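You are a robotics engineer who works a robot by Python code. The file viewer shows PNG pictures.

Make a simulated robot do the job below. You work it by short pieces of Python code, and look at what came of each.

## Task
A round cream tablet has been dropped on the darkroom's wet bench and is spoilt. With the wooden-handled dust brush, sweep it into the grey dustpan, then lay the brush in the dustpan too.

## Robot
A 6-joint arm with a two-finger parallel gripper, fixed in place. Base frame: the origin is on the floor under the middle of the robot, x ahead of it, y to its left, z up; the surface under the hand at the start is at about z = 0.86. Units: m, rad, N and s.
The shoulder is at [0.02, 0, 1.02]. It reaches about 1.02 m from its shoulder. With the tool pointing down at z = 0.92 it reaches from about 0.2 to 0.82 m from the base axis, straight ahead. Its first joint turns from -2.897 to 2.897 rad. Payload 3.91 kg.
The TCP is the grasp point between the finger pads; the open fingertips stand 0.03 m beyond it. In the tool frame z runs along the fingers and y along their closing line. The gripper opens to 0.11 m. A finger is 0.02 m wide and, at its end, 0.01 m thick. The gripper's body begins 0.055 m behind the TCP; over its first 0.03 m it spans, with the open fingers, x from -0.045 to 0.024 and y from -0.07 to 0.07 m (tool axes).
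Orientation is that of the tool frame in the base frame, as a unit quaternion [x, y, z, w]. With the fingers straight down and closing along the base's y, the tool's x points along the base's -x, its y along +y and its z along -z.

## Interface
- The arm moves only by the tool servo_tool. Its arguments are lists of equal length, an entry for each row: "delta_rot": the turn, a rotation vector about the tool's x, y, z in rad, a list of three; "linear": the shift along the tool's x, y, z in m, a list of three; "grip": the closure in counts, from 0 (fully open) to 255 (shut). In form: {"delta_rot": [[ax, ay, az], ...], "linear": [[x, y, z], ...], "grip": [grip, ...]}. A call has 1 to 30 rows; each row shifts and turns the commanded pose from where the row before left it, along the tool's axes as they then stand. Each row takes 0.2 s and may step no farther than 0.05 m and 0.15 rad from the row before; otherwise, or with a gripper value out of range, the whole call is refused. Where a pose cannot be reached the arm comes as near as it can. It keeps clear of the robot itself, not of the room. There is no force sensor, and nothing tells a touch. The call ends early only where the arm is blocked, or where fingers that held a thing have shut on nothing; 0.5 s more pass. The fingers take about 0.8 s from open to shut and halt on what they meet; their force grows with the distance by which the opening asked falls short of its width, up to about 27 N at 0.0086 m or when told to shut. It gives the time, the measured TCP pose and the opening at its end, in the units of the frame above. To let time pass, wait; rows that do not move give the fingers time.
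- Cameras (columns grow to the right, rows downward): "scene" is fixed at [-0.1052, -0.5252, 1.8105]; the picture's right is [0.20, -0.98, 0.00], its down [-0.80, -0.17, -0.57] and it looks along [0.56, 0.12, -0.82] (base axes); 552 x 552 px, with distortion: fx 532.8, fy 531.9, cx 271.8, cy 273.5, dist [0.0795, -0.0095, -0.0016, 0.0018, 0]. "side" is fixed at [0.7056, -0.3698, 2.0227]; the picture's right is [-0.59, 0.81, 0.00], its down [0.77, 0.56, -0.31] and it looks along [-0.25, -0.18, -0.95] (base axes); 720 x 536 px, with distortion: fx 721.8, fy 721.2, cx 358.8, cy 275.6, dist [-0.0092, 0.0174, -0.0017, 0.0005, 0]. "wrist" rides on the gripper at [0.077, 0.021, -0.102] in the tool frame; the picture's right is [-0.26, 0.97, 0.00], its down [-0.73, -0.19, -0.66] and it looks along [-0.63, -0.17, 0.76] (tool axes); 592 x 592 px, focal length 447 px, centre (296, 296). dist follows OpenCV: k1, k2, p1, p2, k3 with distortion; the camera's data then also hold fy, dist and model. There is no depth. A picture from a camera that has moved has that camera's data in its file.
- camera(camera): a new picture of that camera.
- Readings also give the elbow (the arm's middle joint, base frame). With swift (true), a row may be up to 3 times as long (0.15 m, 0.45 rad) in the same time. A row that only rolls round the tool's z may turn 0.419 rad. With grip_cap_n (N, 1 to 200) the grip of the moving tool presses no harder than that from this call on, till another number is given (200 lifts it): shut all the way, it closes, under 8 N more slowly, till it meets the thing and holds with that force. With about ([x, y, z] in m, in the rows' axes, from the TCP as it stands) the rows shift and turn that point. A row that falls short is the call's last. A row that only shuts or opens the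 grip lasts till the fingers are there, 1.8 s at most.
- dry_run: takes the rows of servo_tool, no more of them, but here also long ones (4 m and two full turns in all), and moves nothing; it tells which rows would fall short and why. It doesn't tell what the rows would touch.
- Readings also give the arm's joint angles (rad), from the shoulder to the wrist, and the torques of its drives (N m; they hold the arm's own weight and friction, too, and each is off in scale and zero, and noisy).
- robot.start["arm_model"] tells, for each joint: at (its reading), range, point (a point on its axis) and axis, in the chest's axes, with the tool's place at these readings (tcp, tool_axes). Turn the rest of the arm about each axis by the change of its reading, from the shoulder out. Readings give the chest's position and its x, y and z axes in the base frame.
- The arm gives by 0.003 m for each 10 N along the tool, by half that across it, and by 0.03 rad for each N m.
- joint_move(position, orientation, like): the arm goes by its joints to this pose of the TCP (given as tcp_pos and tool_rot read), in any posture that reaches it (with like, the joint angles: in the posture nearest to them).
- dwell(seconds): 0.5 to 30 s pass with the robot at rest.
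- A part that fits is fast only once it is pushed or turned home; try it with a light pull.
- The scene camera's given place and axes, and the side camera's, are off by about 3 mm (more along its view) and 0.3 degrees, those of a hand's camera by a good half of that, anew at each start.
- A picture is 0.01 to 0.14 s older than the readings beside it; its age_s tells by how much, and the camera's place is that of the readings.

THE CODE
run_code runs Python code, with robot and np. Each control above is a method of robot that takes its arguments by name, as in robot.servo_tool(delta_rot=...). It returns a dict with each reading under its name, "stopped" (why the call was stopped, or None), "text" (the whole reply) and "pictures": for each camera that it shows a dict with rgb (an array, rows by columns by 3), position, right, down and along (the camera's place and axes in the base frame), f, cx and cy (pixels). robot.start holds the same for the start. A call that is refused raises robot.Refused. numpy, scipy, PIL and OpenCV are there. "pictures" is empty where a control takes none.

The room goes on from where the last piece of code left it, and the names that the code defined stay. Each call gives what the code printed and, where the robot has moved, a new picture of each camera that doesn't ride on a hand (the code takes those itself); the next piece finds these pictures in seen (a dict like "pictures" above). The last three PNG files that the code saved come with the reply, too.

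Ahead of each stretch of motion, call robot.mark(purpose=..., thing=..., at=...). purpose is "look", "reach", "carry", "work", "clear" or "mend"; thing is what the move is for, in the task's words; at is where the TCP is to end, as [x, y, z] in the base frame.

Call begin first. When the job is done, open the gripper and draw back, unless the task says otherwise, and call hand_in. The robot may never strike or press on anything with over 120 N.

Request:
begin()

```text
The code runs in /workdir/runs/start0.
time: 0.0
tcp_pos: [0.4472, -0.0495, 1.1569]
tool_rot: [0.001, 1.0, 0.001, 0.0]
finger_gap: 0.1103
joint angles: [0.117, 0.159, 0.0, 1.531, 0.0, 1.452, -0.117]
joint torques: [0.54, -11.12, 0.24, -8.87, 0.0, -0.1, 0.18]
elbow: [0.055, -0.0037, 1.4384]
chest position: [-0.0002, 0.0001, 1.0205]
chest axes: [[1.0, 0.0, 0.0], [0.0, 1.0, 0.0], [0.0, 0.0, 1.0]]
at 0 s; pictures: scene, side
```

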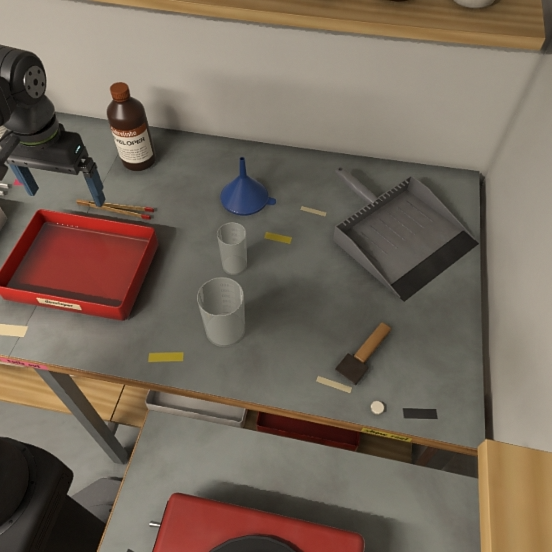

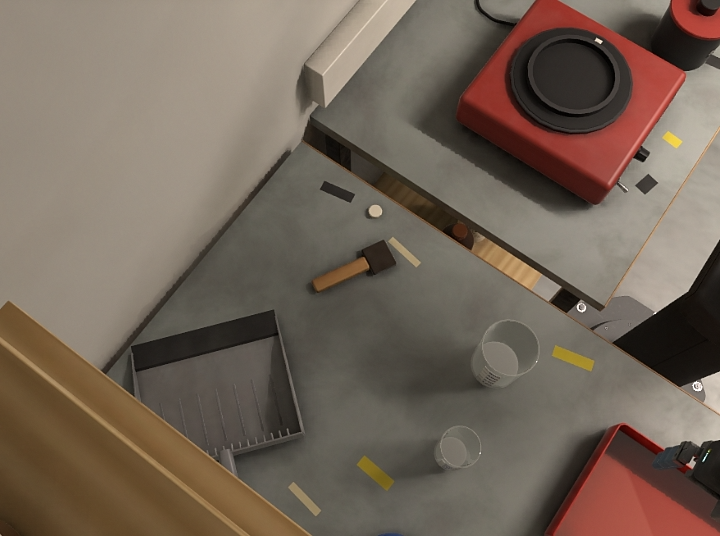

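```python
import cv2, json
from PIL import Image
print(robot.start.keys())
print(robot.start['arm_model'])
for k,v in robot.start['pictures'].items():
    print(k, {a:(b if a!='rgb' else b.shape) for a,b in v.items()})
print(robot.start['text'])
P0=robot.start['pictures']
def crop(p,box,s,name):
    im=Image.fromarray(p['rgb']).crop(box); im=im.resize((int(im.width*s),int(im.height*s)),Image.BICUBIC); im.save(name)
crop(P0['scene'],(300,150,500,450),4,'a.png')
crop(P0['side'],(290,160,440,310),7,'b.png')
crop(P0['side'],(100,280,340,520),4,'c.png')
```

```text
dict_keys(['stopped', 'text', 'time', 'tcp_pos', 'tool_rot', 'finger_gap', 'joint angles', 'joint torques', 'elbow', 'chest position', 'chest axes', 'pictures', 'arm_model'])
{'at': [0.11764, 0.15952, 0.0, 1.53065, 0.0, 1.45142, -0.11746], 'range': [[-2.86234, 2.86234], [-1.46608, 2.05949], [0.0, 0.0], [0.03491, 2.6529], [-2.86234, 2.86234], [-2.00713, 2.00713], [-3.00197, 3.00197]], 'point': [[0.02, 0.0, -0.17], [0.02, 0.0, 0.0], [0.0399, -0.0023, 0.1244], [0.0569, -0.0044, 0.4194], [0.1795, -0.0188, 0.3744], [0.4477, -0.0505, 0.342], [0.4477, -0.0505, 0.272]], 'axis': [[0.0, 0.0, -1.0], [0.1173, 0.9931, 0.0], [0.0, 0.0, 0.0], [0.1173, 0.9931, 0.0], [0.986, -0.1165, -0.1191], [0.1173, 0.9931, -0.0001], [-0.0001, -0.0001, -1.0]], 'slides': [False, False, False, False, False, False, False], 'tcp': [0.4477, -0.0505, 0.137], 'tool_axes': [[-1.0, 0.0001, 0.0001], [0.0001, 1.0, -0.0001], [-0.0001, -0.0001, -1.0]]}
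scene {'position': array([-0.1052, -0.5252,  1.8105]), 'right': array([ 0.204, -0.979,  0.   ]), 'down': array([-0.8018, -0.167 , -0.5737]), 'along': array([ 0.5616,  0.117 , -0.8191]), 'f': 532.8, 'cx': 271.8, 'cy': 273.5, 'fy': 531.9, 'dist': array([ 0.0795, -0.0095, -0.0016,  0.0018,  0.    ]), 'model': 'radial', 'age_s': 0.121, 'rgb': (552, 552, 3)}
wrist {'position': array([ 0.3722, -0.0299,  1.2589]), 'right': array([0.2588, 0.9659, 0.001 ]), 'down': array([ 0.7286, -0.1961,  0.6562]), 'along': array([ 0.6341, -0.1691, -0.7546]), 'f': 447.1, 'cx': 296.0, 'cy': 296.0, 'age_s': 0.125, 'rgb': (592, 592, 3)}
side {'position': array([ 0.7056, -0.3698,  2.0227]), 'right': array([-0.5858,  0.8104,  0.    ]), 'down': array([ 0.7694,  0.5562, -0.3141]), 'along': array([-0.2546, -0.184 , -0.9494]), 'f': 721.8, 'cx': 358.8, 'cy': 275.6, 'fy': 721.2, 'dist': array([-0.0092,  0.0174, -0.0017,  0.0005,  0.    ]), 'model': 'radial', 'age_s': 0.13, 'rgb': (536, 720, 3)}
time: 0.0
tcp_pos: [0.4472, -0.0495, 1.1569]
tool_rot: [0.001, 1.0, 0.001, 0.0]
finger_gap: 0.1103
joint angles: [0.117, 0.159, 0.0, 1.531, 0.0, 1.452, -0.117]
joint torques: [0.54, -11.12, 0.24, -8.87, 0.0, -0.1, 0.18]
elbow: [0.055, -0.0037, 1.4384]
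chest position: [-0.0002, 0.0001, 1.0205]
chest axes: [[1.0, 0.0, 0.0], [0.0, 1.0, 0.0], [0.0, 0.0, 1.0]]
at 0 s; pictures: a.png, b.png, c.png
```

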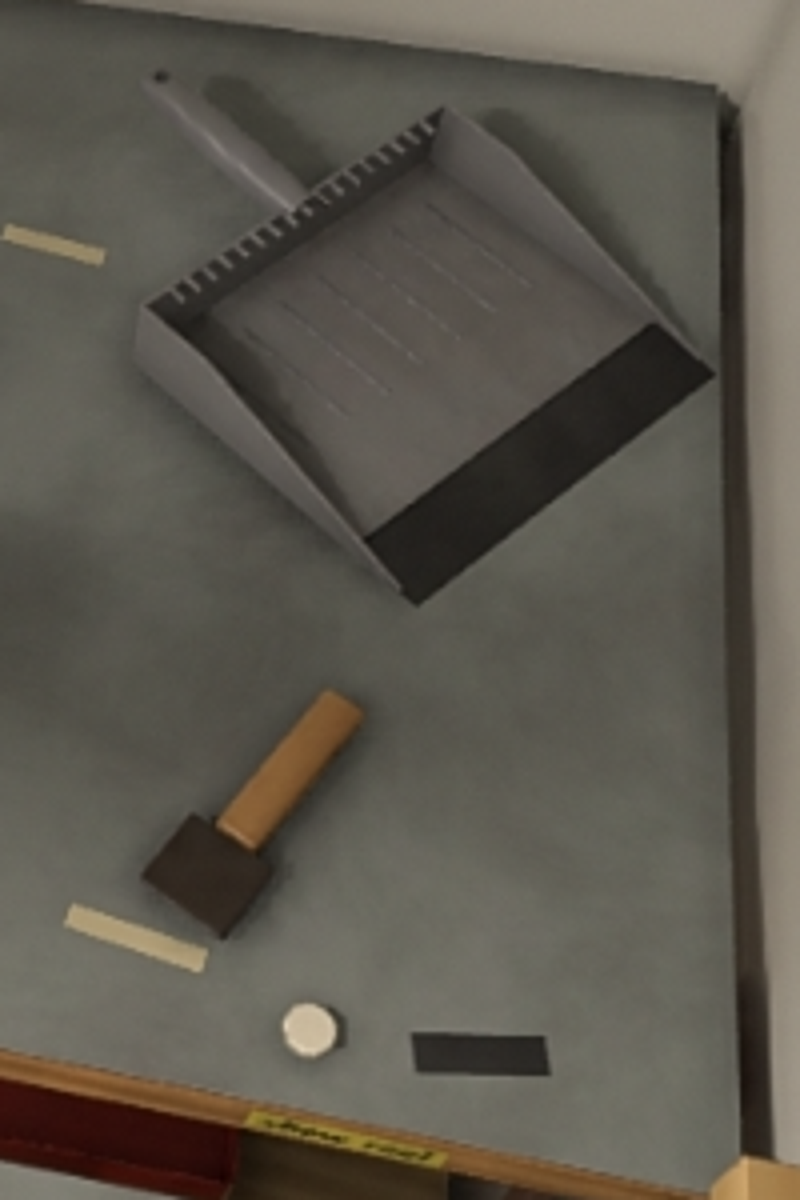

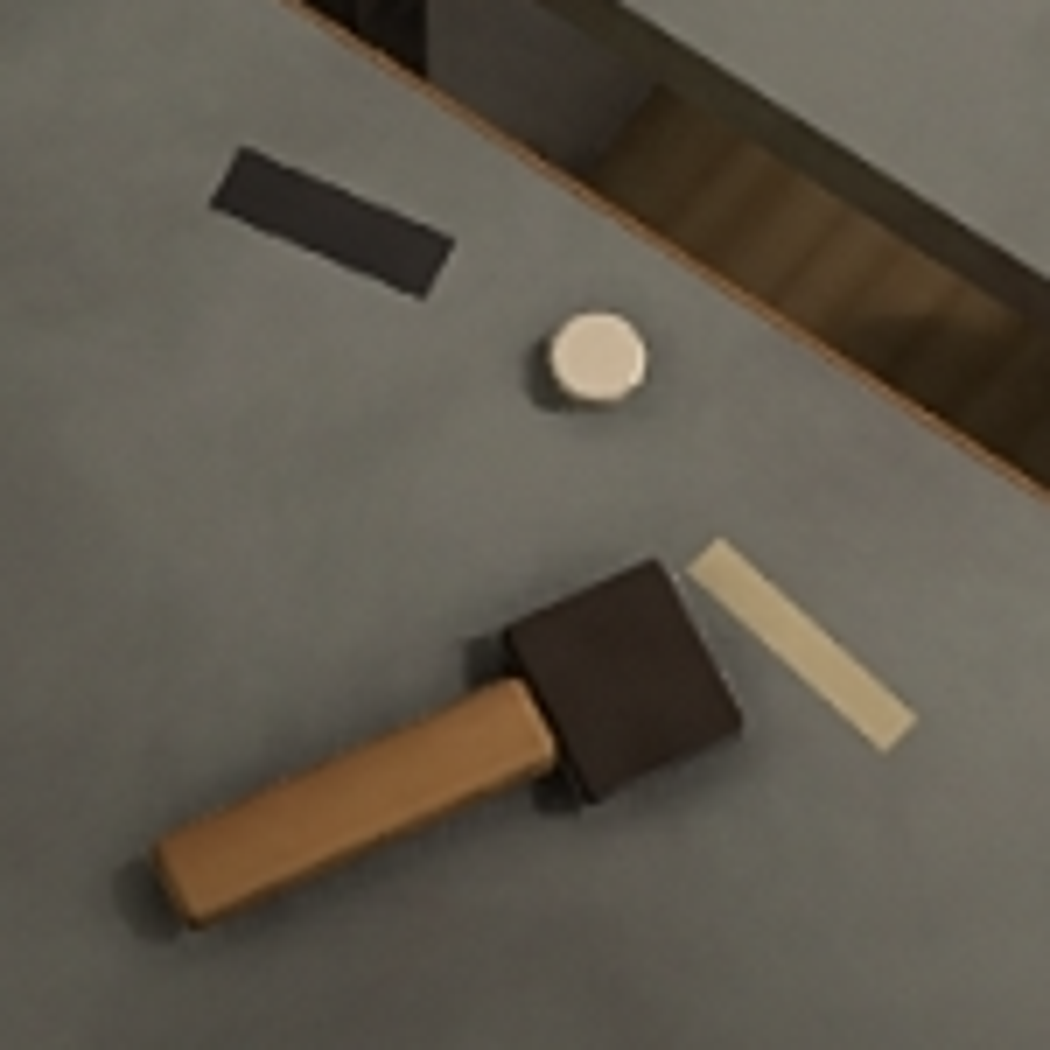

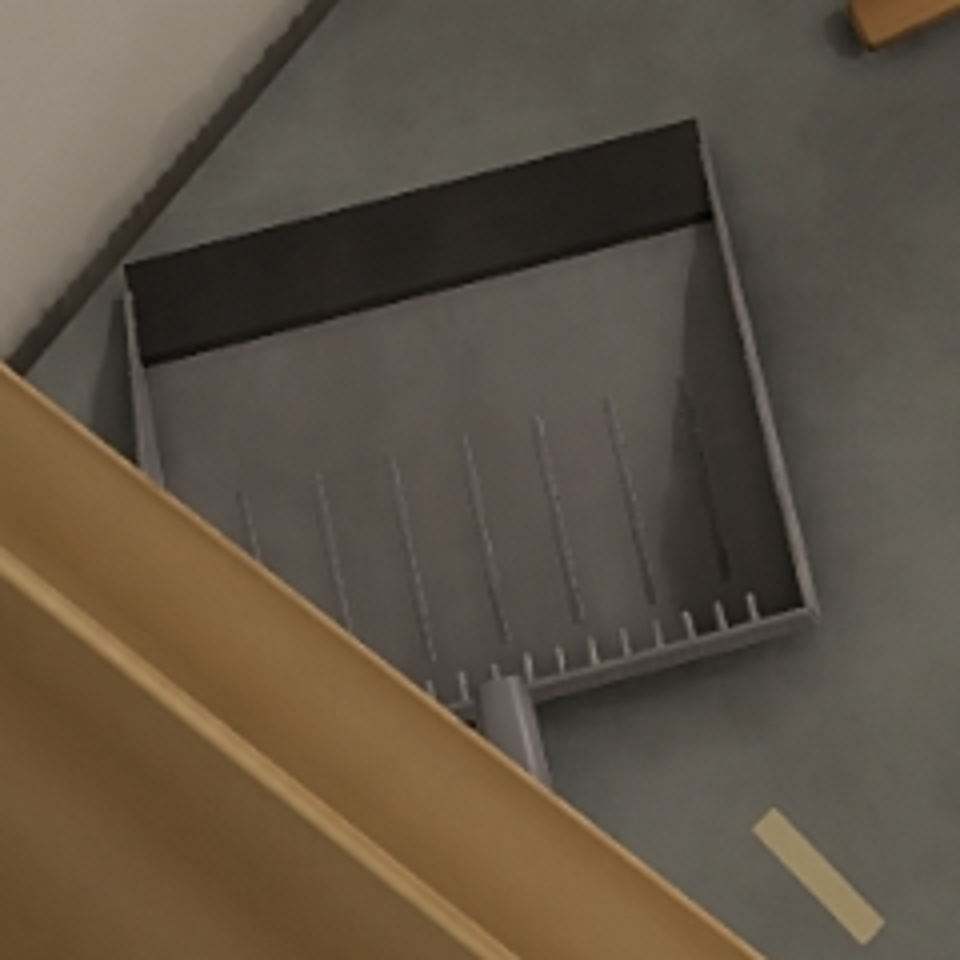

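```python
from scipy.spatial.transform import Rotation as Rot
def K(p): return np.array([[p['f'],0,p['cx']],[0,p.get('fy',p['f']),p['cy']],[0,0,1.]])
def Rm(p): return np.array([p['right'],p['down'],p['along']])
def ray(p,uv):
    x=cv2.undistortPoints(np.array([[uv]],float),K(p),p.get('dist',np.zeros(5)))[0,0]
    d=Rm(p).T@np.array([x[0],x[1],1]); return np.array(p['position']),d/np.linalg.norm(d)
def onz(p,uv,z):
    o,d=ray(p,uv); return o+d*(z-o[2])/d[2]
def proj(p,X):
    X=np.atleast_2d(X).astype(float); Xc=(X-p['position'])@Rm(p).T
    return cv2.projectPoints(Xc,np.zeros(3),np.zeros(3),K(p),p.get('dist',np.zeros(5)))[0][:,0]
def tri(*obs):
    A=np.zeros((3,3));b=np.zeros(3);rs=[ray(p,uv) for p,uv in obs]
    for o,d in rs:
        M=np.eye(3)-np.outer(d,d);A+=M;b+=M@o
    X=np.linalg.solve(A,b)
    return X,[round(np.linalg.norm(np.cross(X-o,d)),4) for o,d in rs]
np.set_printoptions(precision=4,suppress=True)
a=lambda x,y:(300+x/4-.5,150+y/4-.5)
b=lambda x,y:(290+x/7-.5,160+y/7-.5)
c=lambda x,y:(100+x/4-.5,280+y/4-.5)
S,D=P0['scene'],P0['side']
pts={'tablet':(a(310,1029),b(598,356)),
'blk1':(a(412,1033),b(424,300)),'blk2':(a(546,1037),b(208,204)),'blk3':(a(551,1076),b(242,146)),'blk4':(a(416,1072),b(457,241)),
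'tape1':(a(73,904),b(886,753)),'tape2':(a(209,951),b(686,571)),'tape3':(a(203,972),b(720,537)),'tape4':(a(66,923),b(918,718)),
'lipL':(a(417,605),c(696,119)),'lipR':(a(715,374),c(124,266)),
'rampL':(a(365,541),c(711,216)),'rampR':(a(655,322),c(143,362)),
'backL':(a(146,304),c(812,610)),
'tapeB1':(a(9,225),c(866,945)),'tapeB2':(a(105,249),c(752,829)),
'h_end1':(a(330,688),b(192,922)),'h_end2':(a(364,712),b(156,850)),
'h_neck1':(a(219,822),b(553,760)),'h_neck2':(a(254,845),b(518,680)),
'head1':(a(194,813),b(592,800)),'head2':(a(272,868),b(505,632)),'head3':(a(222,932),b(657,558)),'head4':(a(142,873),b(743,724)),
}
T={}
for k,(u,v) in pts.items():
    X,e=tri((S,u),(D,v));T[k]=X;print(k,X,e,onz(S,u,.86),onz(D,v,.86))
Image.fromarray(P0['wrist']['rgb']).save('a.png')
crop(S,(325,310,405,425),9,'b.png')
```

```text
tablet [ 0.2856 -0.6385  0.8759] [np.float64(0.0005), np.float64(0.0005)] [ 0.2922 -0.64    0.86  ] [ 0.2798 -0.6427  0.86  ]
blk1 [ 0.2962 -0.6842  0.8693] [np.float64(0.0002), np.float64(0.0002)] [ 0.3001 -0.6856  0.86  ] [ 0.293  -0.6869  0.86  ]
blk2 [ 0.307  -0.7431  0.8699] [np.float64(0.0004), np.float64(0.0004)] [ 0.3112 -0.745   0.86  ] [ 0.3036 -0.7467  0.86  ]
blk3 [ 0.2892 -0.7457  0.8699] [np.float64(0.0005), np.float64(0.0005)] [ 0.2932 -0.7475  0.86  ] [ 0.2856 -0.7494  0.86  ]
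blk4 [ 0.2784 -0.687   0.8692] [np.float64(0.0002), np.float64(0.0002)] [ 0.2821 -0.6884  0.86  ] [ 0.275  -0.6897  0.86  ]
tape1 [ 0.3269 -0.5241  0.8679] [np.float64(0.0001), np.float64(0.0001)] [ 0.3305 -0.5242  0.86  ] [ 0.3243 -0.5251  0.86  ]
tape2 [ 0.3167 -0.59    0.8682] [np.float64(0.0002), np.float64(0.0002)] [ 0.3203 -0.5904  0.86  ] [ 0.314  -0.5918  0.86  ]
tape3 [ 0.3051 -0.5883  0.8698] [np.float64(0.0001), np.float64(0.0001)] [ 0.3093 -0.5889  0.86  ] [ 0.3017 -0.5902  0.86  ]
tape4 [ 0.3157 -0.5225  0.8702] [np.float64(0.0), np.float64(0.0)] [ 0.3202 -0.5224  0.86  ] [ 0.3122 -0.5238  0.86  ]
lipL [ 0.5271 -0.6725  0.8711] [np.float64(0.0005), np.float64(0.0005)] [ 0.5344 -0.6736  0.86  ] [ 0.5254 -0.6759  0.86  ]
lipR [ 0.7129 -0.8223  0.871 ] [np.float64(0.0013), np.float64(0.0013)] [ 0.7221 -0.8245  0.86  ] [ 0.7131 -0.828   0.86  ]
rampL [ 0.5569 -0.6415  0.8774] [np.float64(0.0004), np.float64(0.0004)] [ 0.5694 -0.6441  0.86  ] [ 0.5546 -0.6453  0.86  ]
rampR [ 0.7381 -0.7878  0.878 ] [np.float64(0.0008), np.float64(0.0008)] [ 0.754 -0.792  0.86 ] [ 0.7387 -0.7952  0.86  ]
backL [ 0.6604 -0.5078  0.9177] [np.float64(0.0007), np.float64(0.0007)] [ 0.71   -0.5074  0.86  ] [ 0.658  -0.5143  0.86  ]
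tapeB1 [ 0.7461 -0.4204  0.8693] [np.float64(0.0003), np.float64(0.0003)] [ 0.7545 -0.419   0.86  ] [ 0.7465 -0.4211  0.86  ]
tapeB2 [ 0.7376 -0.4799  0.8711] [np.float64(0.0016), np.float64(0.0016)] [ 0.7472 -0.4778  0.86  ] [ 0.7382 -0.4826  0.86  ]
h_end1 [ 0.4621 -0.6313  0.8811] [np.float64(0.0001), np.float64(0.0001)] [ 0.475  -0.6338  0.86  ] [ 0.4576 -0.6361  0.86  ]
h_end2 [ 0.4526 -0.6491  0.88  ] [np.float64(0.0), np.float64(0.0)] [ 0.4645 -0.6517  0.86  ] [ 0.4481 -0.6541  0.86  ]
h_neck1 [ 0.3785 -0.5862  0.8785] [np.float64(0.0), np.float64(0.0)] [ 0.3881 -0.5874  0.86  ] [ 0.3732 -0.5897  0.86  ]
h_neck2 [ 0.368  -0.6038  0.8824] [np.float64(0.0003), np.float64(0.0003)] [ 0.3793 -0.6054  0.86  ] [ 0.3614 -0.6087  0.86  ]
head1 [ 0.3811 -0.5734  0.8777] [np.float64(0.0005), np.float64(0.0005)] [ 0.3904 -0.5749  0.86  ] [ 0.376 -0.576  0.86 ]
head2 [ 0.3591 -0.6137  0.8801] [np.float64(0.0005), np.float64(0.0005)] [ 0.369  -0.6151  0.86  ] [ 0.3531 -0.6186  0.86  ]
head3 [ 0.322  -0.5947  0.8802] [np.float64(0.0009), np.float64(0.0009)] [ 0.3311 -0.5953  0.86  ] [ 0.3154 -0.5996  0.86  ]
head4 [ 0.3444 -0.5541  0.8788] [np.float64(0.0004), np.float64(0.0004)] [ 0.3533 -0.5543  0.86  ] [ 0.3385 -0.5575  0.86  ]
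at 0 s; pictures: a.png, b.png
```

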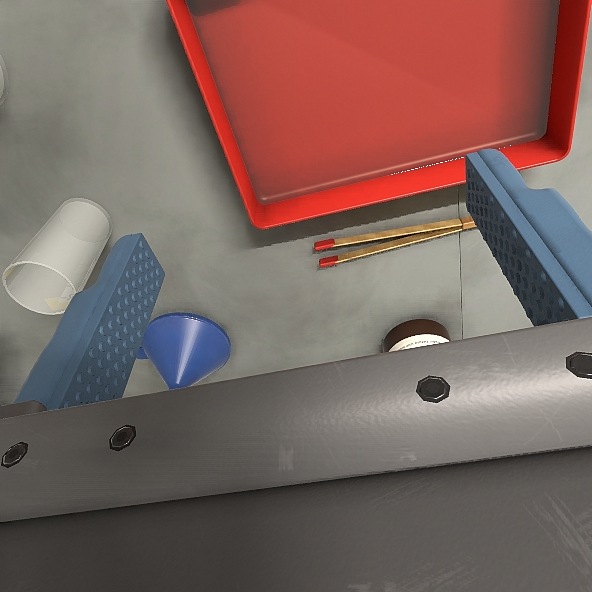

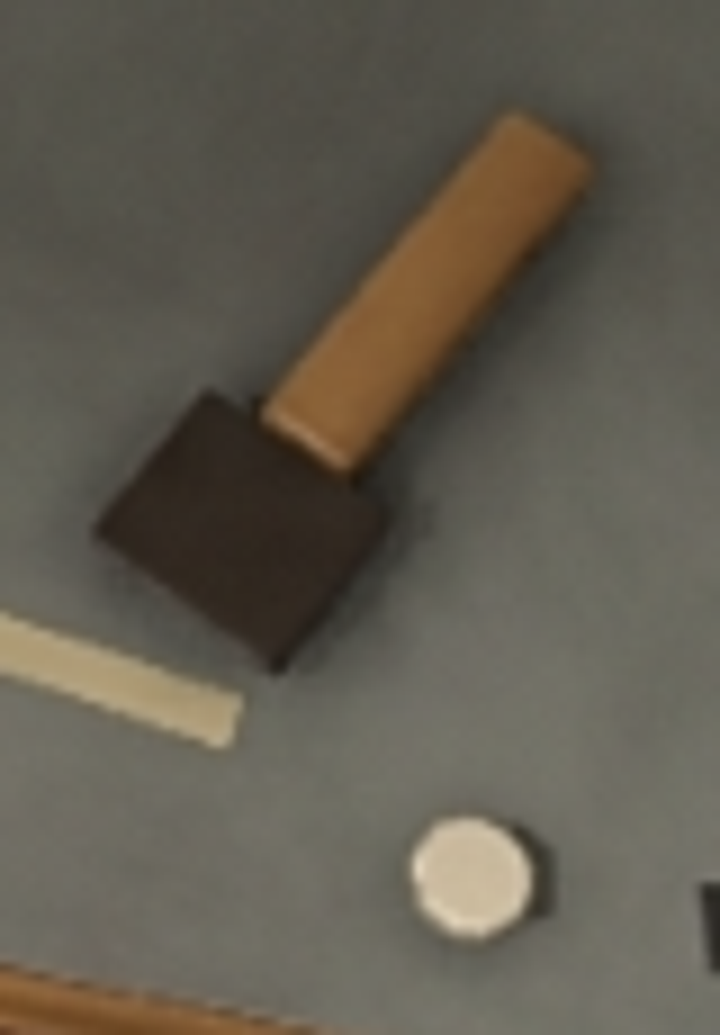

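```python
zt=0.869
for nm,p,uv in [('bench corner',D,(303,140)),('bench right edge',D,(110,368)),('wall foot',D,(200,257)),('front edge',D,(500,272)),('front edge',D,(700,403)),
  ('S far corner',S,(479,171)),('S right edge',S,(484,435)),('S front',S,(380,428)),('upstand',D,(325,107)),('upstand',D,(412,3)),('tab2 corner',D,(311,117)),('tab2 corner',D,(604,305)),
  ('beaker',S,(225,330)),('beaker2',S,(234,265))]:
    print(nm,onz(p,uv,zt))
print('beaker top',tri((S,(220.5,296)),(D,(510,347))))
print('beaker2 top',tri((S,(232,233.5)),(D,(460,446))))
print('hotplate',tri((S,(175,495)),(D,(600,197))), tri((S,(363,538)),(D,(460,100))))
print('tab2',tri((S,(149,410)),(D,(604,305))))
W0=P0['wrist']
print('beaker2 top w',tri((S,(232,233.5)),(D,(460,446)),(W0,(39,288))))
print('tongs',tri((S,(146,216)),(W0,(324,245))),tri((S,(150,209)),(W0,(328,262))))
AM=robot.start['arm_model']; q0=np.array(AM['at']); CH=np.array([0,0,1.02])
lo,hi=np.array(AM['range']).T
def fk(q,allp=False):
    R=np.eye(3);t=np.zeros(3);ps=[]
    for i in range(7):
        ax=np.array(AM['axis'][i]);p=np.array(AM['point'][i])
        ps.append(R@p+t+CH)
        if np.linalg.norm(ax)<.5: continue
        Ri=Rot.from_rotvec(ax/np.linalg.norm(ax)*(q[i]-q0[i])).as_matrix()
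        t=t+R@(p-Ri@p);R=R@Ri
    P=R@np.array(AM['tcp'])+t+CH; RR=R@np.array(AM['tool_axes']).T
    return (P,RR,ps) if allp else (P,RR)
from scipy.optimize import least_squares
idx=[0,1,3,4,5,6]
def ik(P,R,qi):
    def f(x):
        q=np.zeros(7);q[idx]=x;p,r=fk(q)
        return np.r_[p-P,0.3*Rot.from_matrix(r@R.T).as_rotvec()]
    s=least_squares(f,np.clip(np.array(qi)[idx],lo[idx]+1e-4,hi[idx]-1e-4),bounds=(lo[idx],hi[idx]))
    q=np.zeros(7);q[idx]=s.x;return q,np.linalg.norm(s.fun)
Z=np.array([0,0,1.])
def toolR(head,pitch):
    # tool x along heading when pitch=0; pitch>0 swings tool z toward the heading
    s=np.array([np.cos(head),np.sin(head),0]); z=np.sin(pitch)*s-np.cos(pitch)*Z; x=np.cos(pitch)*s+np.sin(pitch)*Z
    return np.array([x,np.cross(z,x),z]).T
rad=np.radians
Rg=toolR(rad(-28.2),rad(-18)); Pg=np.array([0.42,-0.6205,0.876])-0.022*Rg[:,2]
qg,e=ik(Pg,Rg,[.95,1.2,0,.4,0,1.7,2.6]);print(qg,e)
tipT=Rg.T@(np.array([0.333,-0.574,0.876])-Pg);print(tipT)
L0=T['lipL'].copy();U=T['lipR']-L0;U[2]=0;U/=np.linalg.norm(U);N=np.cross(Z,U);aU=np.arctan2(U[1],U[0]);print(U,N,np.degrees(aU))
q=qg
for u,n,al in [(-.235,-.135,20),(-.1,-.09,22),(0,-.04,40),(.045,0,46),(.09,.045,45),(.125,.075,40)]:
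    R=toolR(aU+rad(al),rad(72));tip=L0+u*U+n*N;P=tip-R@tipT
    q,e=ik(P,R,q);ps=fk(q,True)[2];print(u,n,al,q,round(e,4),ps[5],np.linalg.norm(ps[5]-ps[1]).round(3),ps[3])
R=toolR(aU+np.pi,rad(-18));P=L0+.165*U+.14*N+.008*Z-R@tipT
q,e=ik(P,R,[.8,1.2,0,.4,0,1.3,0]);ps=fk(q,True)[2];print(q,e,P,np.linalg.norm(ps[5]-ps[1]))
```

```text
bench corner [ 0.2471 -0.8248  0.869 ]
bench right edge [ 0.76   -0.8271  0.869 ]
wall foot [ 0.5274 -0.8315  0.869 ]
front edge [ 0.2516 -0.4041  0.869 ]
front edge [ 0.2518 -0.0276  0.869 ]
S far corner [ 0.9436 -0.8243  0.869 ]
S right edge [ 0.2771 -0.8247  0.869 ]
S front [ 0.2504 -0.6475  0.869 ]
upstand [ 0.1697 -0.8332  0.869 ]
upstand [-0.1113 -0.8341  0.869 ]
tab2 corner [ 0.2012 -0.8415  0.869 ]
tab2 corner [ 0.1995 -0.2329  0.869 ]
beaker [ 0.3854 -0.327   0.869 ]
beaker2 [ 0.5457 -0.3054  0.869 ]
beaker top (array([ 0.3887, -0.3267,  0.9906]), [np.float64(0.0), np.float64(0.0)])
beaker2 top (array([ 0.5474, -0.3071,  0.9756]), [np.float64(0.0001), np.float64(0.0001)])
hotplate (array([ 0.0604, -0.3368,  0.9177]), [np.float64(0.0013), np.float64(0.0013)]) (array([ 0.0563, -0.6258,  0.9406]), [np.float64(0.001), np.float64(0.001)])
tab2 (array([ 0.1984, -0.2329,  0.8664]), [np.float64(0.0003), np.float64(0.0003)])
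beaker2 top w (array([ 0.5496, -0.3051,  0.9699]), [np.float64(0.002), np.float64(0.0034), np.float64(0.0031)])
tongs (array([ 0.6407, -0.0707,  0.8676]), [np.float64(0.0007), np.float64(0.0007)]) (array([ 0.6651, -0.0716,  0.8653]), [np.float64(0.0006), np.float64(0.0006)])
[ 0.9558  1.3448  0.      0.2797 -0.1422  1.7976  2.6656] 6.10465524277747e-12
[-0.0938  0.0001  0.0525]
[ 0.7785 -0.6277  0.    ] [ 0.6277  0.7785 -0.    ] -38.878723931679936
-0.235 -0.135 20 [1.5082 0.8133 0.     1.4925 1.5874 1.0737 0.8946] 0.0 [ 0.0552 -0.56    1.0399] 0.562 [ 0.0378 -0.284   1.3303]
-0.1 -0.09 22 [1.3078 0.9502 0.     1.2145 1.6026 0.9396 1.0572] 0.0 [ 0.1862 -0.6169  1.0399] 0.639 [ 0.1043 -0.3131  1.2886]
0 -0.04 40 [1.2112 1.2231 0.     0.6598 1.355  1.1627 1.358 ] 0.0 [ 0.2861 -0.7077  1.0399] 0.756 [ 0.1553 -0.3601  1.1912]
0.045 0 46 [1.1474 1.3805 0.     0.339  1.2881 1.2418 1.517 ] 0.0 [ 0.3479 -0.7273  1.0399] 0.798 [ 0.1871 -0.3708  1.1288]
0.09 0.045 45 [1.0718 1.5047 0.     0.0854 1.24   1.1924 1.6784] 0.0 [ 0.4107 -0.7168  1.0399] 0.817 [ 0.2196 -0.3662  1.0776]
0.125 0.075 40 [1.0115 1.5297 0.     0.0349 1.2057 1.0577 1.7605] 0.0027 [ 0.4543 -0.6938  1.0397] 0.819 [ 0.242  -0.3547  1.0672]
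[ 0.7589  1.462   0.      0.0349  0.0256  1.3309 -0.0824] 0.00029268963262854997 [ 0.6612 -0.6009  0.9   ] 0.8187339481499355
at 0 s; pictures: none, as the robot has not moved
```

```python
cmdP=np.array(robot.start['tcp_pos'],float); cmdR=Rot.from_quat(robot.start['tool_rot']).as_matrix()
def rows(poses,P=None,R=None):
    P=cmdP if P is None else P; R=cmdR if R is None else R
    dr,ln,g=[],[],[]
    for p,r,gr in poses:
        ln.append((R.T@(p-P)).tolist()); dr.append(Rot.from_matrix(R.T@r).as_rotvec().tolist()); g.append(int(round(gr))); P,R=p,r
    return dict(delta_rot=dr,linear=ln,grip=g)
def stats(rw): return len(rw['grip']),np.linalg.norm(rw['linear'],axis=1).max().round(4),np.linalg.norm(rw['delta_rot'],axis=1).max().round(4)
last=robot.start
def go(poses,**kw):
    global cmdP,cmdR,last
    r=robot.servo_tool(**rows(poses),**kw); last=r
    cmdP,cmdR=poses[-1][0].copy(),poses[-1][1].copy()
    print(r['text']); 
    print('err',np.array(r['tcp_pos'])-cmdP,Rot.from_matrix(Rot.from_quat(r['tool_rot']).as_matrix()@cmdR.T).as_rotvec())
    return r
def trap(n,a=2,b=2):
    v=np.minimum(1,np.minimum((np.arange(n)+1)/(a+1),(n-np.arange(n))/(b+1))); return np.cumsum(v)/v.sum()
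def bez(c,s):
    c=[np.array(x,float) for x in c]
    while len(c)>1: c=[(1-s)*c[i]+s*c[i+1] for i in range(len(c)-1)]
    return c[0]
P1=np.array([0.422,-0.605,1.04])
path=[(bez([cmdP,[0.45,-0.3,1.17],[0.425,-0.55,1.17],P1],s),toolR(rad(180-208.2*s),rad(-8)*s**3),120*s) for s in trap(27,2,2)]
rw=rows(path);print(stats(rw));print(robot.dry_run(**rw)['text'])
q=q0
for p,r,g in path[2::3]:
    q,e=ik(p,r,q);print(p,q,round(e,4))
```

```text
(27, np.float64(0.03), np.float64(0.1461))
every row is in reach
[ 0.4474 -0.1095  1.1597] [0.251  0.1828 0.     1.4979 0.0001 1.4607 0.0398] 0.0
[ 0.4459 -0.1982  1.1623] [ 0.4355  0.2482  0.      1.4161 -0.0002  1.4761  0.2914] 0.0
[ 0.443  -0.2835  1.1616] [ 0.5895  0.3397  0.      1.3047 -0.0024  1.4932  0.5735] 0.0
[ 0.439  -0.3633  1.1566] [ 0.711   0.4483  0.      1.1723 -0.0091  1.5134  0.8884] 0.0
[ 0.4345 -0.4357  1.1461] [ 0.8026  0.5676  0.      1.0264 -0.023   1.5394  1.233 ] 0.0
[ 0.43   -0.4987  1.1287] [ 0.8688  0.6944  0.      0.8725 -0.0438  1.5761  1.602 ] 0.0
[ 0.426  -0.5502  1.1033] [ 0.9155  0.8276  0.      0.7143 -0.0652  1.6288  1.9887] 0.0
[ 0.4231 -0.5882  1.0688] [ 0.9488  0.9654  0.      0.5582 -0.0743  1.6975  2.3879] 0.0
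[ 0.422 -0.605  1.04 ] [ 0.9665  1.0556  0.      0.4652 -0.0645  1.7447  2.6601] 0.0
at 0 s; pictures: scene, side
```

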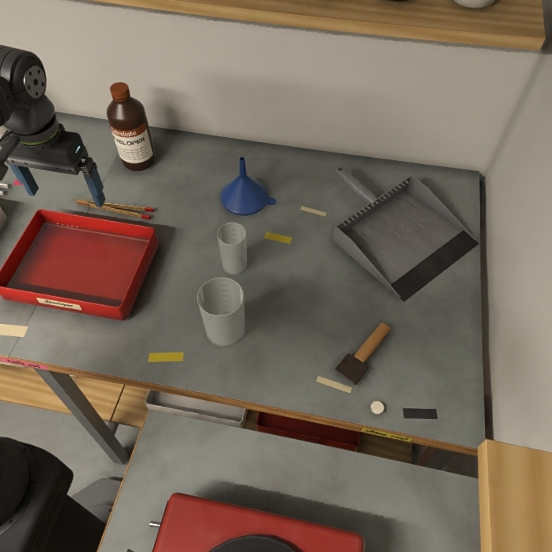

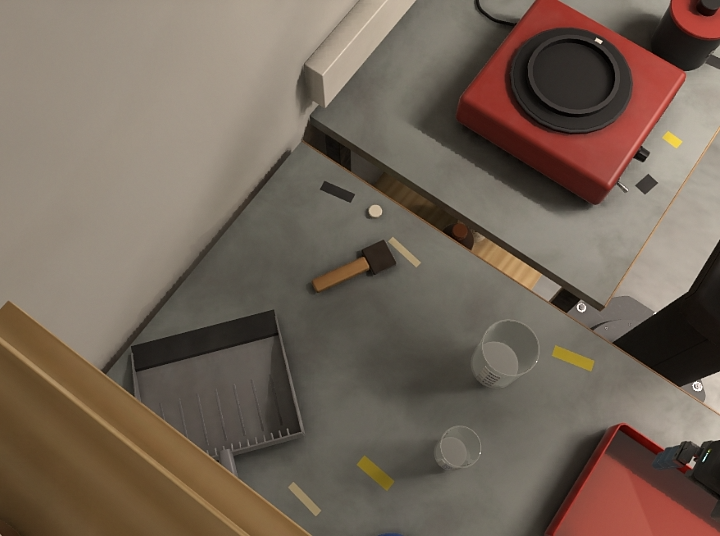

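```python
robot.mark(purpose='reach',thing='wooden-handled dust brush',at=Pg.tolist())
r=go(path)
W1=robot.camera(camera='wrist')['pictures']['wrist']; r1=r
crop(W1,(0,0,592,592),2,'a.png')
print({k:v for k,v in W1.items() if k!='rgb'})
```

```text
time: 6.2
tcp_pos: [0.4213, -0.6061, 1.0425]
tool_rot: [0.967, -0.243, -0.069, -0.015]
finger_gap: 0.057
joint angles: [0.965, 1.058, 0.0, 0.459, -0.068, 1.749, 2.658]
joint torques: [0.72, -30.45, 0.01, -9.1, -0.05, 0.04, 0.15]
elbow: [0.2204, -0.2866, 1.2535]
joints allow a turn about the tool's z of: [0.349, -5.585]
chest position: [-0.0002, 0.0001, 1.0205]
chest axes: [[1.0, 0.0, 0.0], [0.0, 1.0, 0.0], [0.0, 0.0, 1.0]]
err [-0.0007 -0.0011  0.0025] [-0.0032  0.0036  0.0001]
{'position': array([ 0.4933, -0.6662,  1.1333]), 'right': array([-0.6806, -0.7316,  0.0401]), 'down': array([-0.4636,  0.4724,  0.7496]), 'along': array([-0.5673,  0.4916, -0.6606]), 'f': 447.1, 'cx': 296.0, 'cy': 296.0, 'age_s': 0.112}
at 6 s; pictures: scene, side, a.png
```

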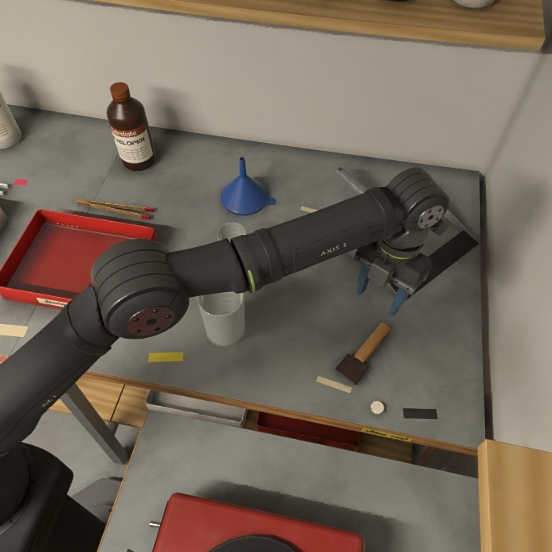

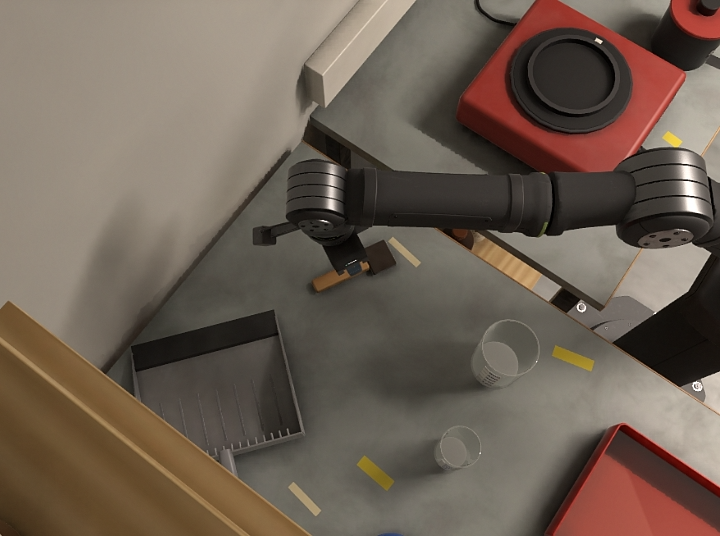

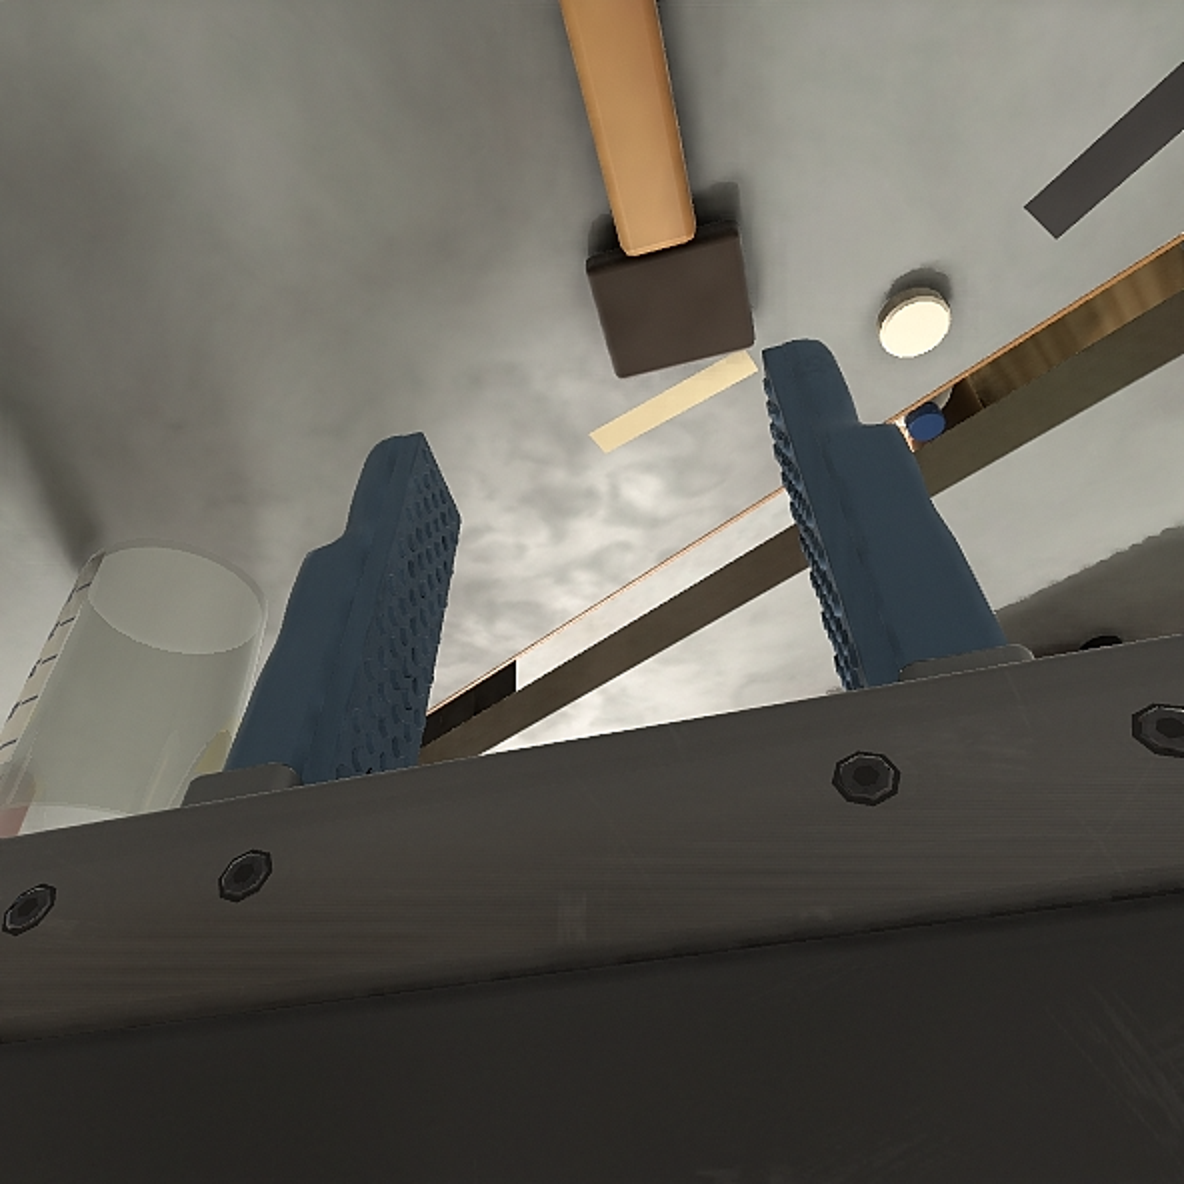

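```python
S1,D1=seen['scene'],seen['side']
w=lambda x,y:(x/2-.5,y/2-.5)
wp={'tape1':w(589,435),'tape4':w(606,453),'tape3':w(759,369),'blk1':w(1023,208),'blk4':w(1057,239),'tablet':w(915,326)}
for k,v in wp.items():
    print(k,tri((S,pts[k][0]),(D,pts[k][1]),(W1,v)),onz(W1,v,.86),onz(W1,v,.865),onz(W1,v,.87),T[k])
crop(W1,(260,80,400,240),7,'a.png')
crop(W1,(420,80,560,200),7,'b.png')
crop(W1,(160,150,440,290),4,'c.png')
def toolpose(r): return np.array(r['tcp_pos']),Rot.from_quat(r['tool_rot']).as_matrix()
Pm,Rmm=toolpose(r1);g=r1['finger_gap']/2
print(r1['tool_rot'],r1['tcp_pos'])
for v in [(.01,-g,.03),(-.01,-g,.03),(.01,g,.03),(-.01,g,.03)]:
    print(v,proj(W1,Pm+Rmm@np.array(v))*2+1)
```

```text
tape1 (array([ 0.3277, -0.5248,  0.8636]), [np.float64(0.0013), np.float64(0.0021), np.float64(0.0017)]) [ 0.3271 -0.5245  0.86  ] [ 0.3302 -0.527   0.865 ] [ 0.3332 -0.5296  0.87  ] [ 0.3269 -0.5241  0.8679]
tape4 (array([ 0.3166, -0.5234,  0.8644]), [np.float64(0.0018), np.float64(0.0027), np.float64(0.0023)]) [ 0.3159 -0.5231  0.86  ] [ 0.3191 -0.5257  0.865 ] [ 0.3224 -0.5283  0.87  ] [ 0.3157 -0.5225  0.8702]
tape3 (array([ 0.3062, -0.5892,  0.8645]), [np.float64(0.0013), np.float64(0.0028), np.float64(0.0022)]) [ 0.3056 -0.589   0.86  ] [ 0.309  -0.5904  0.865 ] [ 0.3125 -0.5919  0.87  ] [ 0.3051 -0.5883  0.8698]
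blk1 (array([ 0.2973, -0.6847,  0.865 ]), [np.float64(0.0007), np.float64(0.0025), np.float64(0.0022)]) [ 0.2963 -0.6842  0.86  ] [ 0.2999 -0.6839  0.865 ] [ 0.3035 -0.6836  0.87  ] [ 0.2962 -0.6842  0.8693]
blk4 (array([ 0.2794, -0.6879,  0.8646]), [np.float64(0.0009), np.float64(0.0025), np.float64(0.002)]) [ 0.2783 -0.6881  0.86  ] [ 0.2822 -0.6877  0.865 ] [ 0.2861 -0.6873  0.87  ] [ 0.2784 -0.687   0.8692]
tablet (array([ 0.2868, -0.6395,  0.8704]), [np.float64(0.0012), np.float64(0.003), np.float64(0.0023)]) [ 0.2816 -0.6388  0.86  ] [ 0.2855 -0.6393  0.865 ] [ 0.2893 -0.6398  0.87  ] [ 0.2856 -0.6385  0.8759]
[0.967, -0.243, -0.069, -0.015] [0.4213, -0.6061, 1.0425]
(0.01, -0.0285, 0.03) [[423.609  429.5583]]
(-0.01, -0.0285, 0.03) [[464.6127 521.79  ]]
(0.01, 0.0285, 0.03) [[759.209  348.8837]]
(-0.01, 0.0285, 0.03) [[775.3161 453.4332]]
at 6 s; pictures: a.png, b.png, c.png
```

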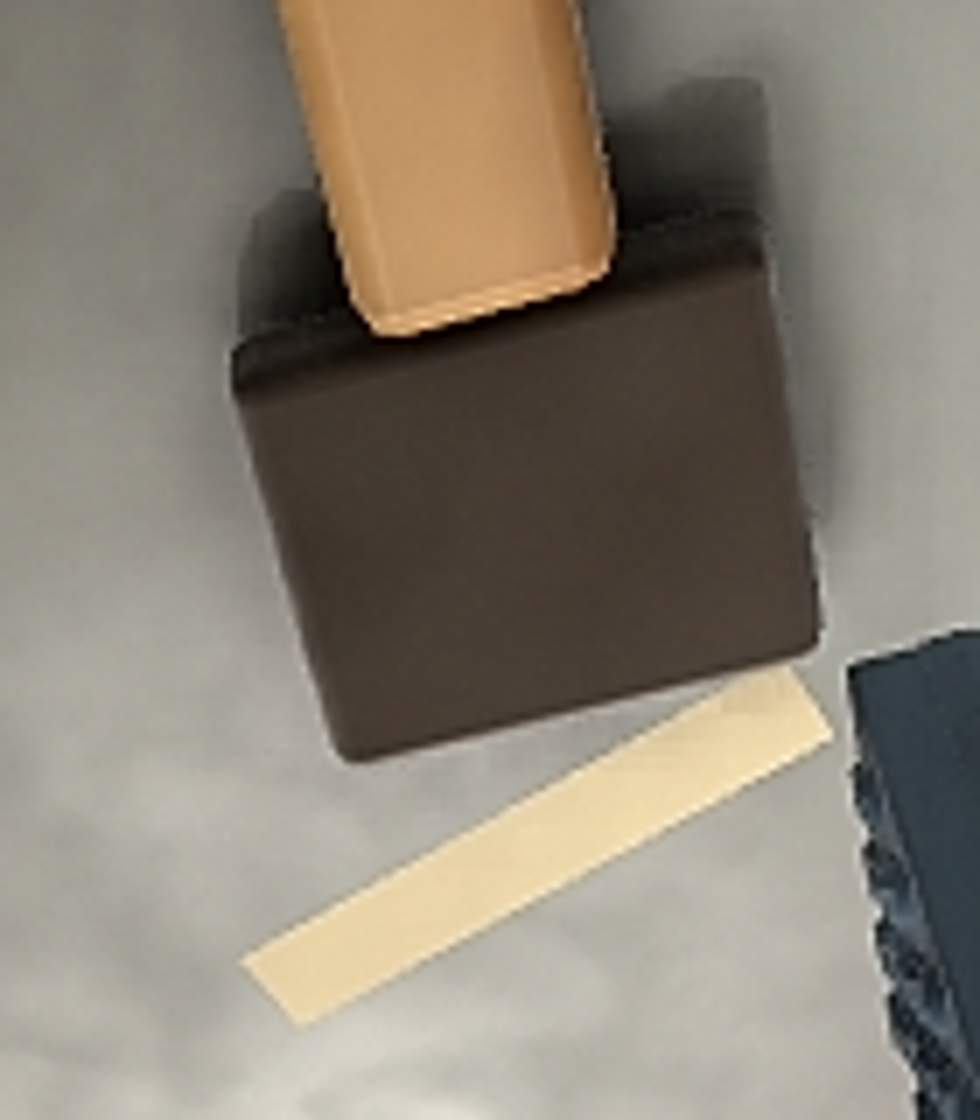

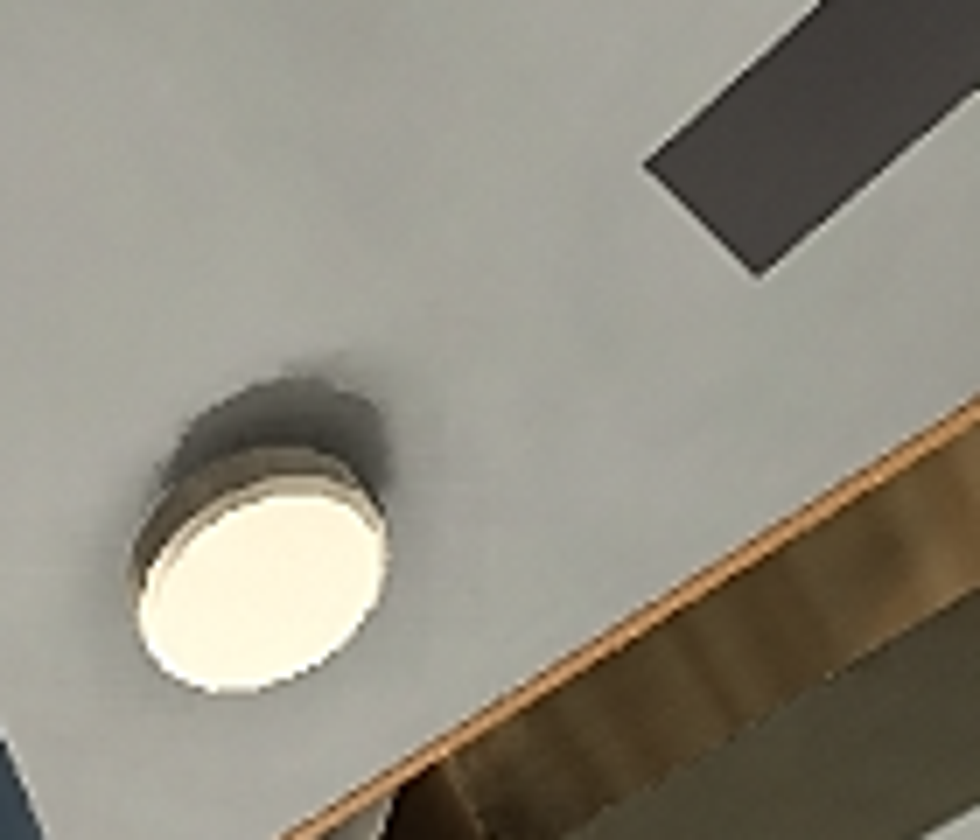

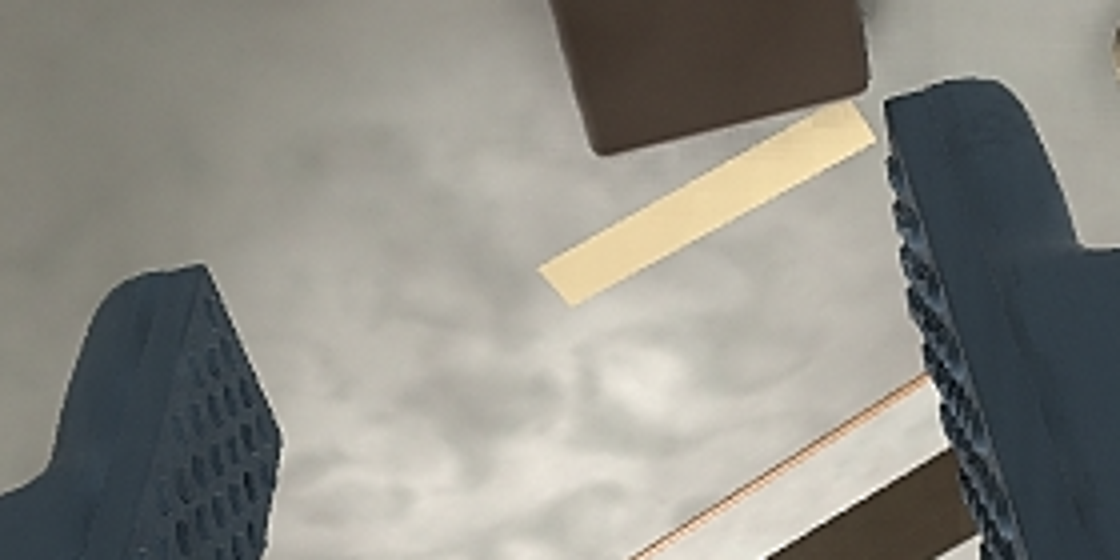

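```python
wa=lambda x,y:(260+x/7-.5,80+y/7-.5)
hl=[onz(W1,w(559,0),.869),onz(W1,wa(345,280),.869)]; hr=[onz(W1,w(657,0),.869),onz(W1,wa(614,220),.869)]
print(hl,hr)
for h in (hl,hr): d=h[0]-h[1];print(np.degrees(np.arctan2(d[1],d[0])))
hc=[onz(W1,wa(*v),.872) for v in [(235,398),(768,268),(823,652),(340,768)]];print(hc)
print(np.linalg.norm(hc[0]-hc[1]),np.linalg.norm(hc[2]-hc[1]),np.linalg.norm(hc[2]-hc[3]))
mid=(sum(hl)+sum(hr))/4; d=(hl[0]-hl[1])+(hr[0]-hr[1]); hd=np.arctan2(d[1],d[0]); E=np.array([np.cos(hd),np.sin(hd),0])
tip0=(hc[2]+hc[3])/2; print(mid,np.degrees(hd),tip0,np.cross(E,tip0-mid))
G=mid+E*((tip0-mid)@E+0.10);G[2]=0.869
Rg=toolR(hd,rad(-17));Pg=G-0.026*Rg[:,2];print(G,Pg,ik(Pg,Rg,qg))
P2=Pg+np.array([0,0,0.04]);print(ik(P2,Rg,qg))
h0=rad(-28.2)
path=[(cmdP+(P2-cmdP)*s,toolR(h0+(hd-h0)*s,rad(-8-9*s)),120) for s in trap(7,2,2)]
rw=rows(path);print(stats(rw));dr=robot.dry_run(**rw)['text'];print(dr)
if 'every row' in dr and abs(hd-h0)<.06:
    r2=go(path)
    W2=robot.camera(camera='wrist')['pictures']['wrist']
    crop(W2,(0,0,592,592),2,'a.png')
```

```text
[array([ 0.44  , -0.6192,  0.869 ]), array([ 0.3816, -0.5876,  0.869 ])] [array([ 0.4227, -0.6374,  0.869 ]), array([ 0.3693, -0.6081,  0.869 ])]
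-28.454679017187303
-28.701453355060252
[array([ 0.3815, -0.574 ,  0.872 ]), array([ 0.3578, -0.6159,  0.872 ]), array([ 0.3223, -0.5968,  0.872 ]), array([ 0.3453, -0.5543,  0.872 ])]
0.04811735100491622 0.04033112470358594 0.04824719223580401
[ 0.4034 -0.6131  0.869 ] -28.572725046791586 [ 0.3338 -0.5755  0.872 ] [-0.0014 -0.0026 -0.0003]
[ 0.4218 -0.6231  0.869 ] [ 0.4285 -0.6267  0.8939] (array([ 0.9578,  1.3521,  0.    ,  0.27  , -0.1329,  1.7851,  2.6716]), np.float64(5.649497971094844e-09))
(array([ 0.9578,  1.3303,  0.    ,  0.2136, -0.1356,  1.8626,  2.6608]), np.float64(6.803877309336252e-09))
(7, np.float64(0.0217), np.float64(0.0314))
every row is in reach
time: 8.2
tcp_pos: [0.4284, -0.6276, 0.9345]
tool_rot: [0.959, -0.244, -0.143, -0.036]
finger_gap: 0.057
joint angles: [0.958, 1.339, 0.0, 0.192, -0.136, 1.874, 2.658]
joint torques: [0.4, -33.72, 0.19, -9.36, -0.26, 0.17, 0.21]
elbow: [0.2494, -0.3271, 1.1458]
joints allow a turn about the tool's z of: [0.349, -5.585]
chest position: [-0.0002, 0.0001, 1.0205]
chest axes: [[1.0, 0.0, 0.0], [0.0, 1.0, 0.0], [0.0, 0.0, 1.0]]
err [-0.0001 -0.0009  0.0006] [-0.0011 -0.0004  0.0005]
at 8 s; pictures: scene, side, a.png
```

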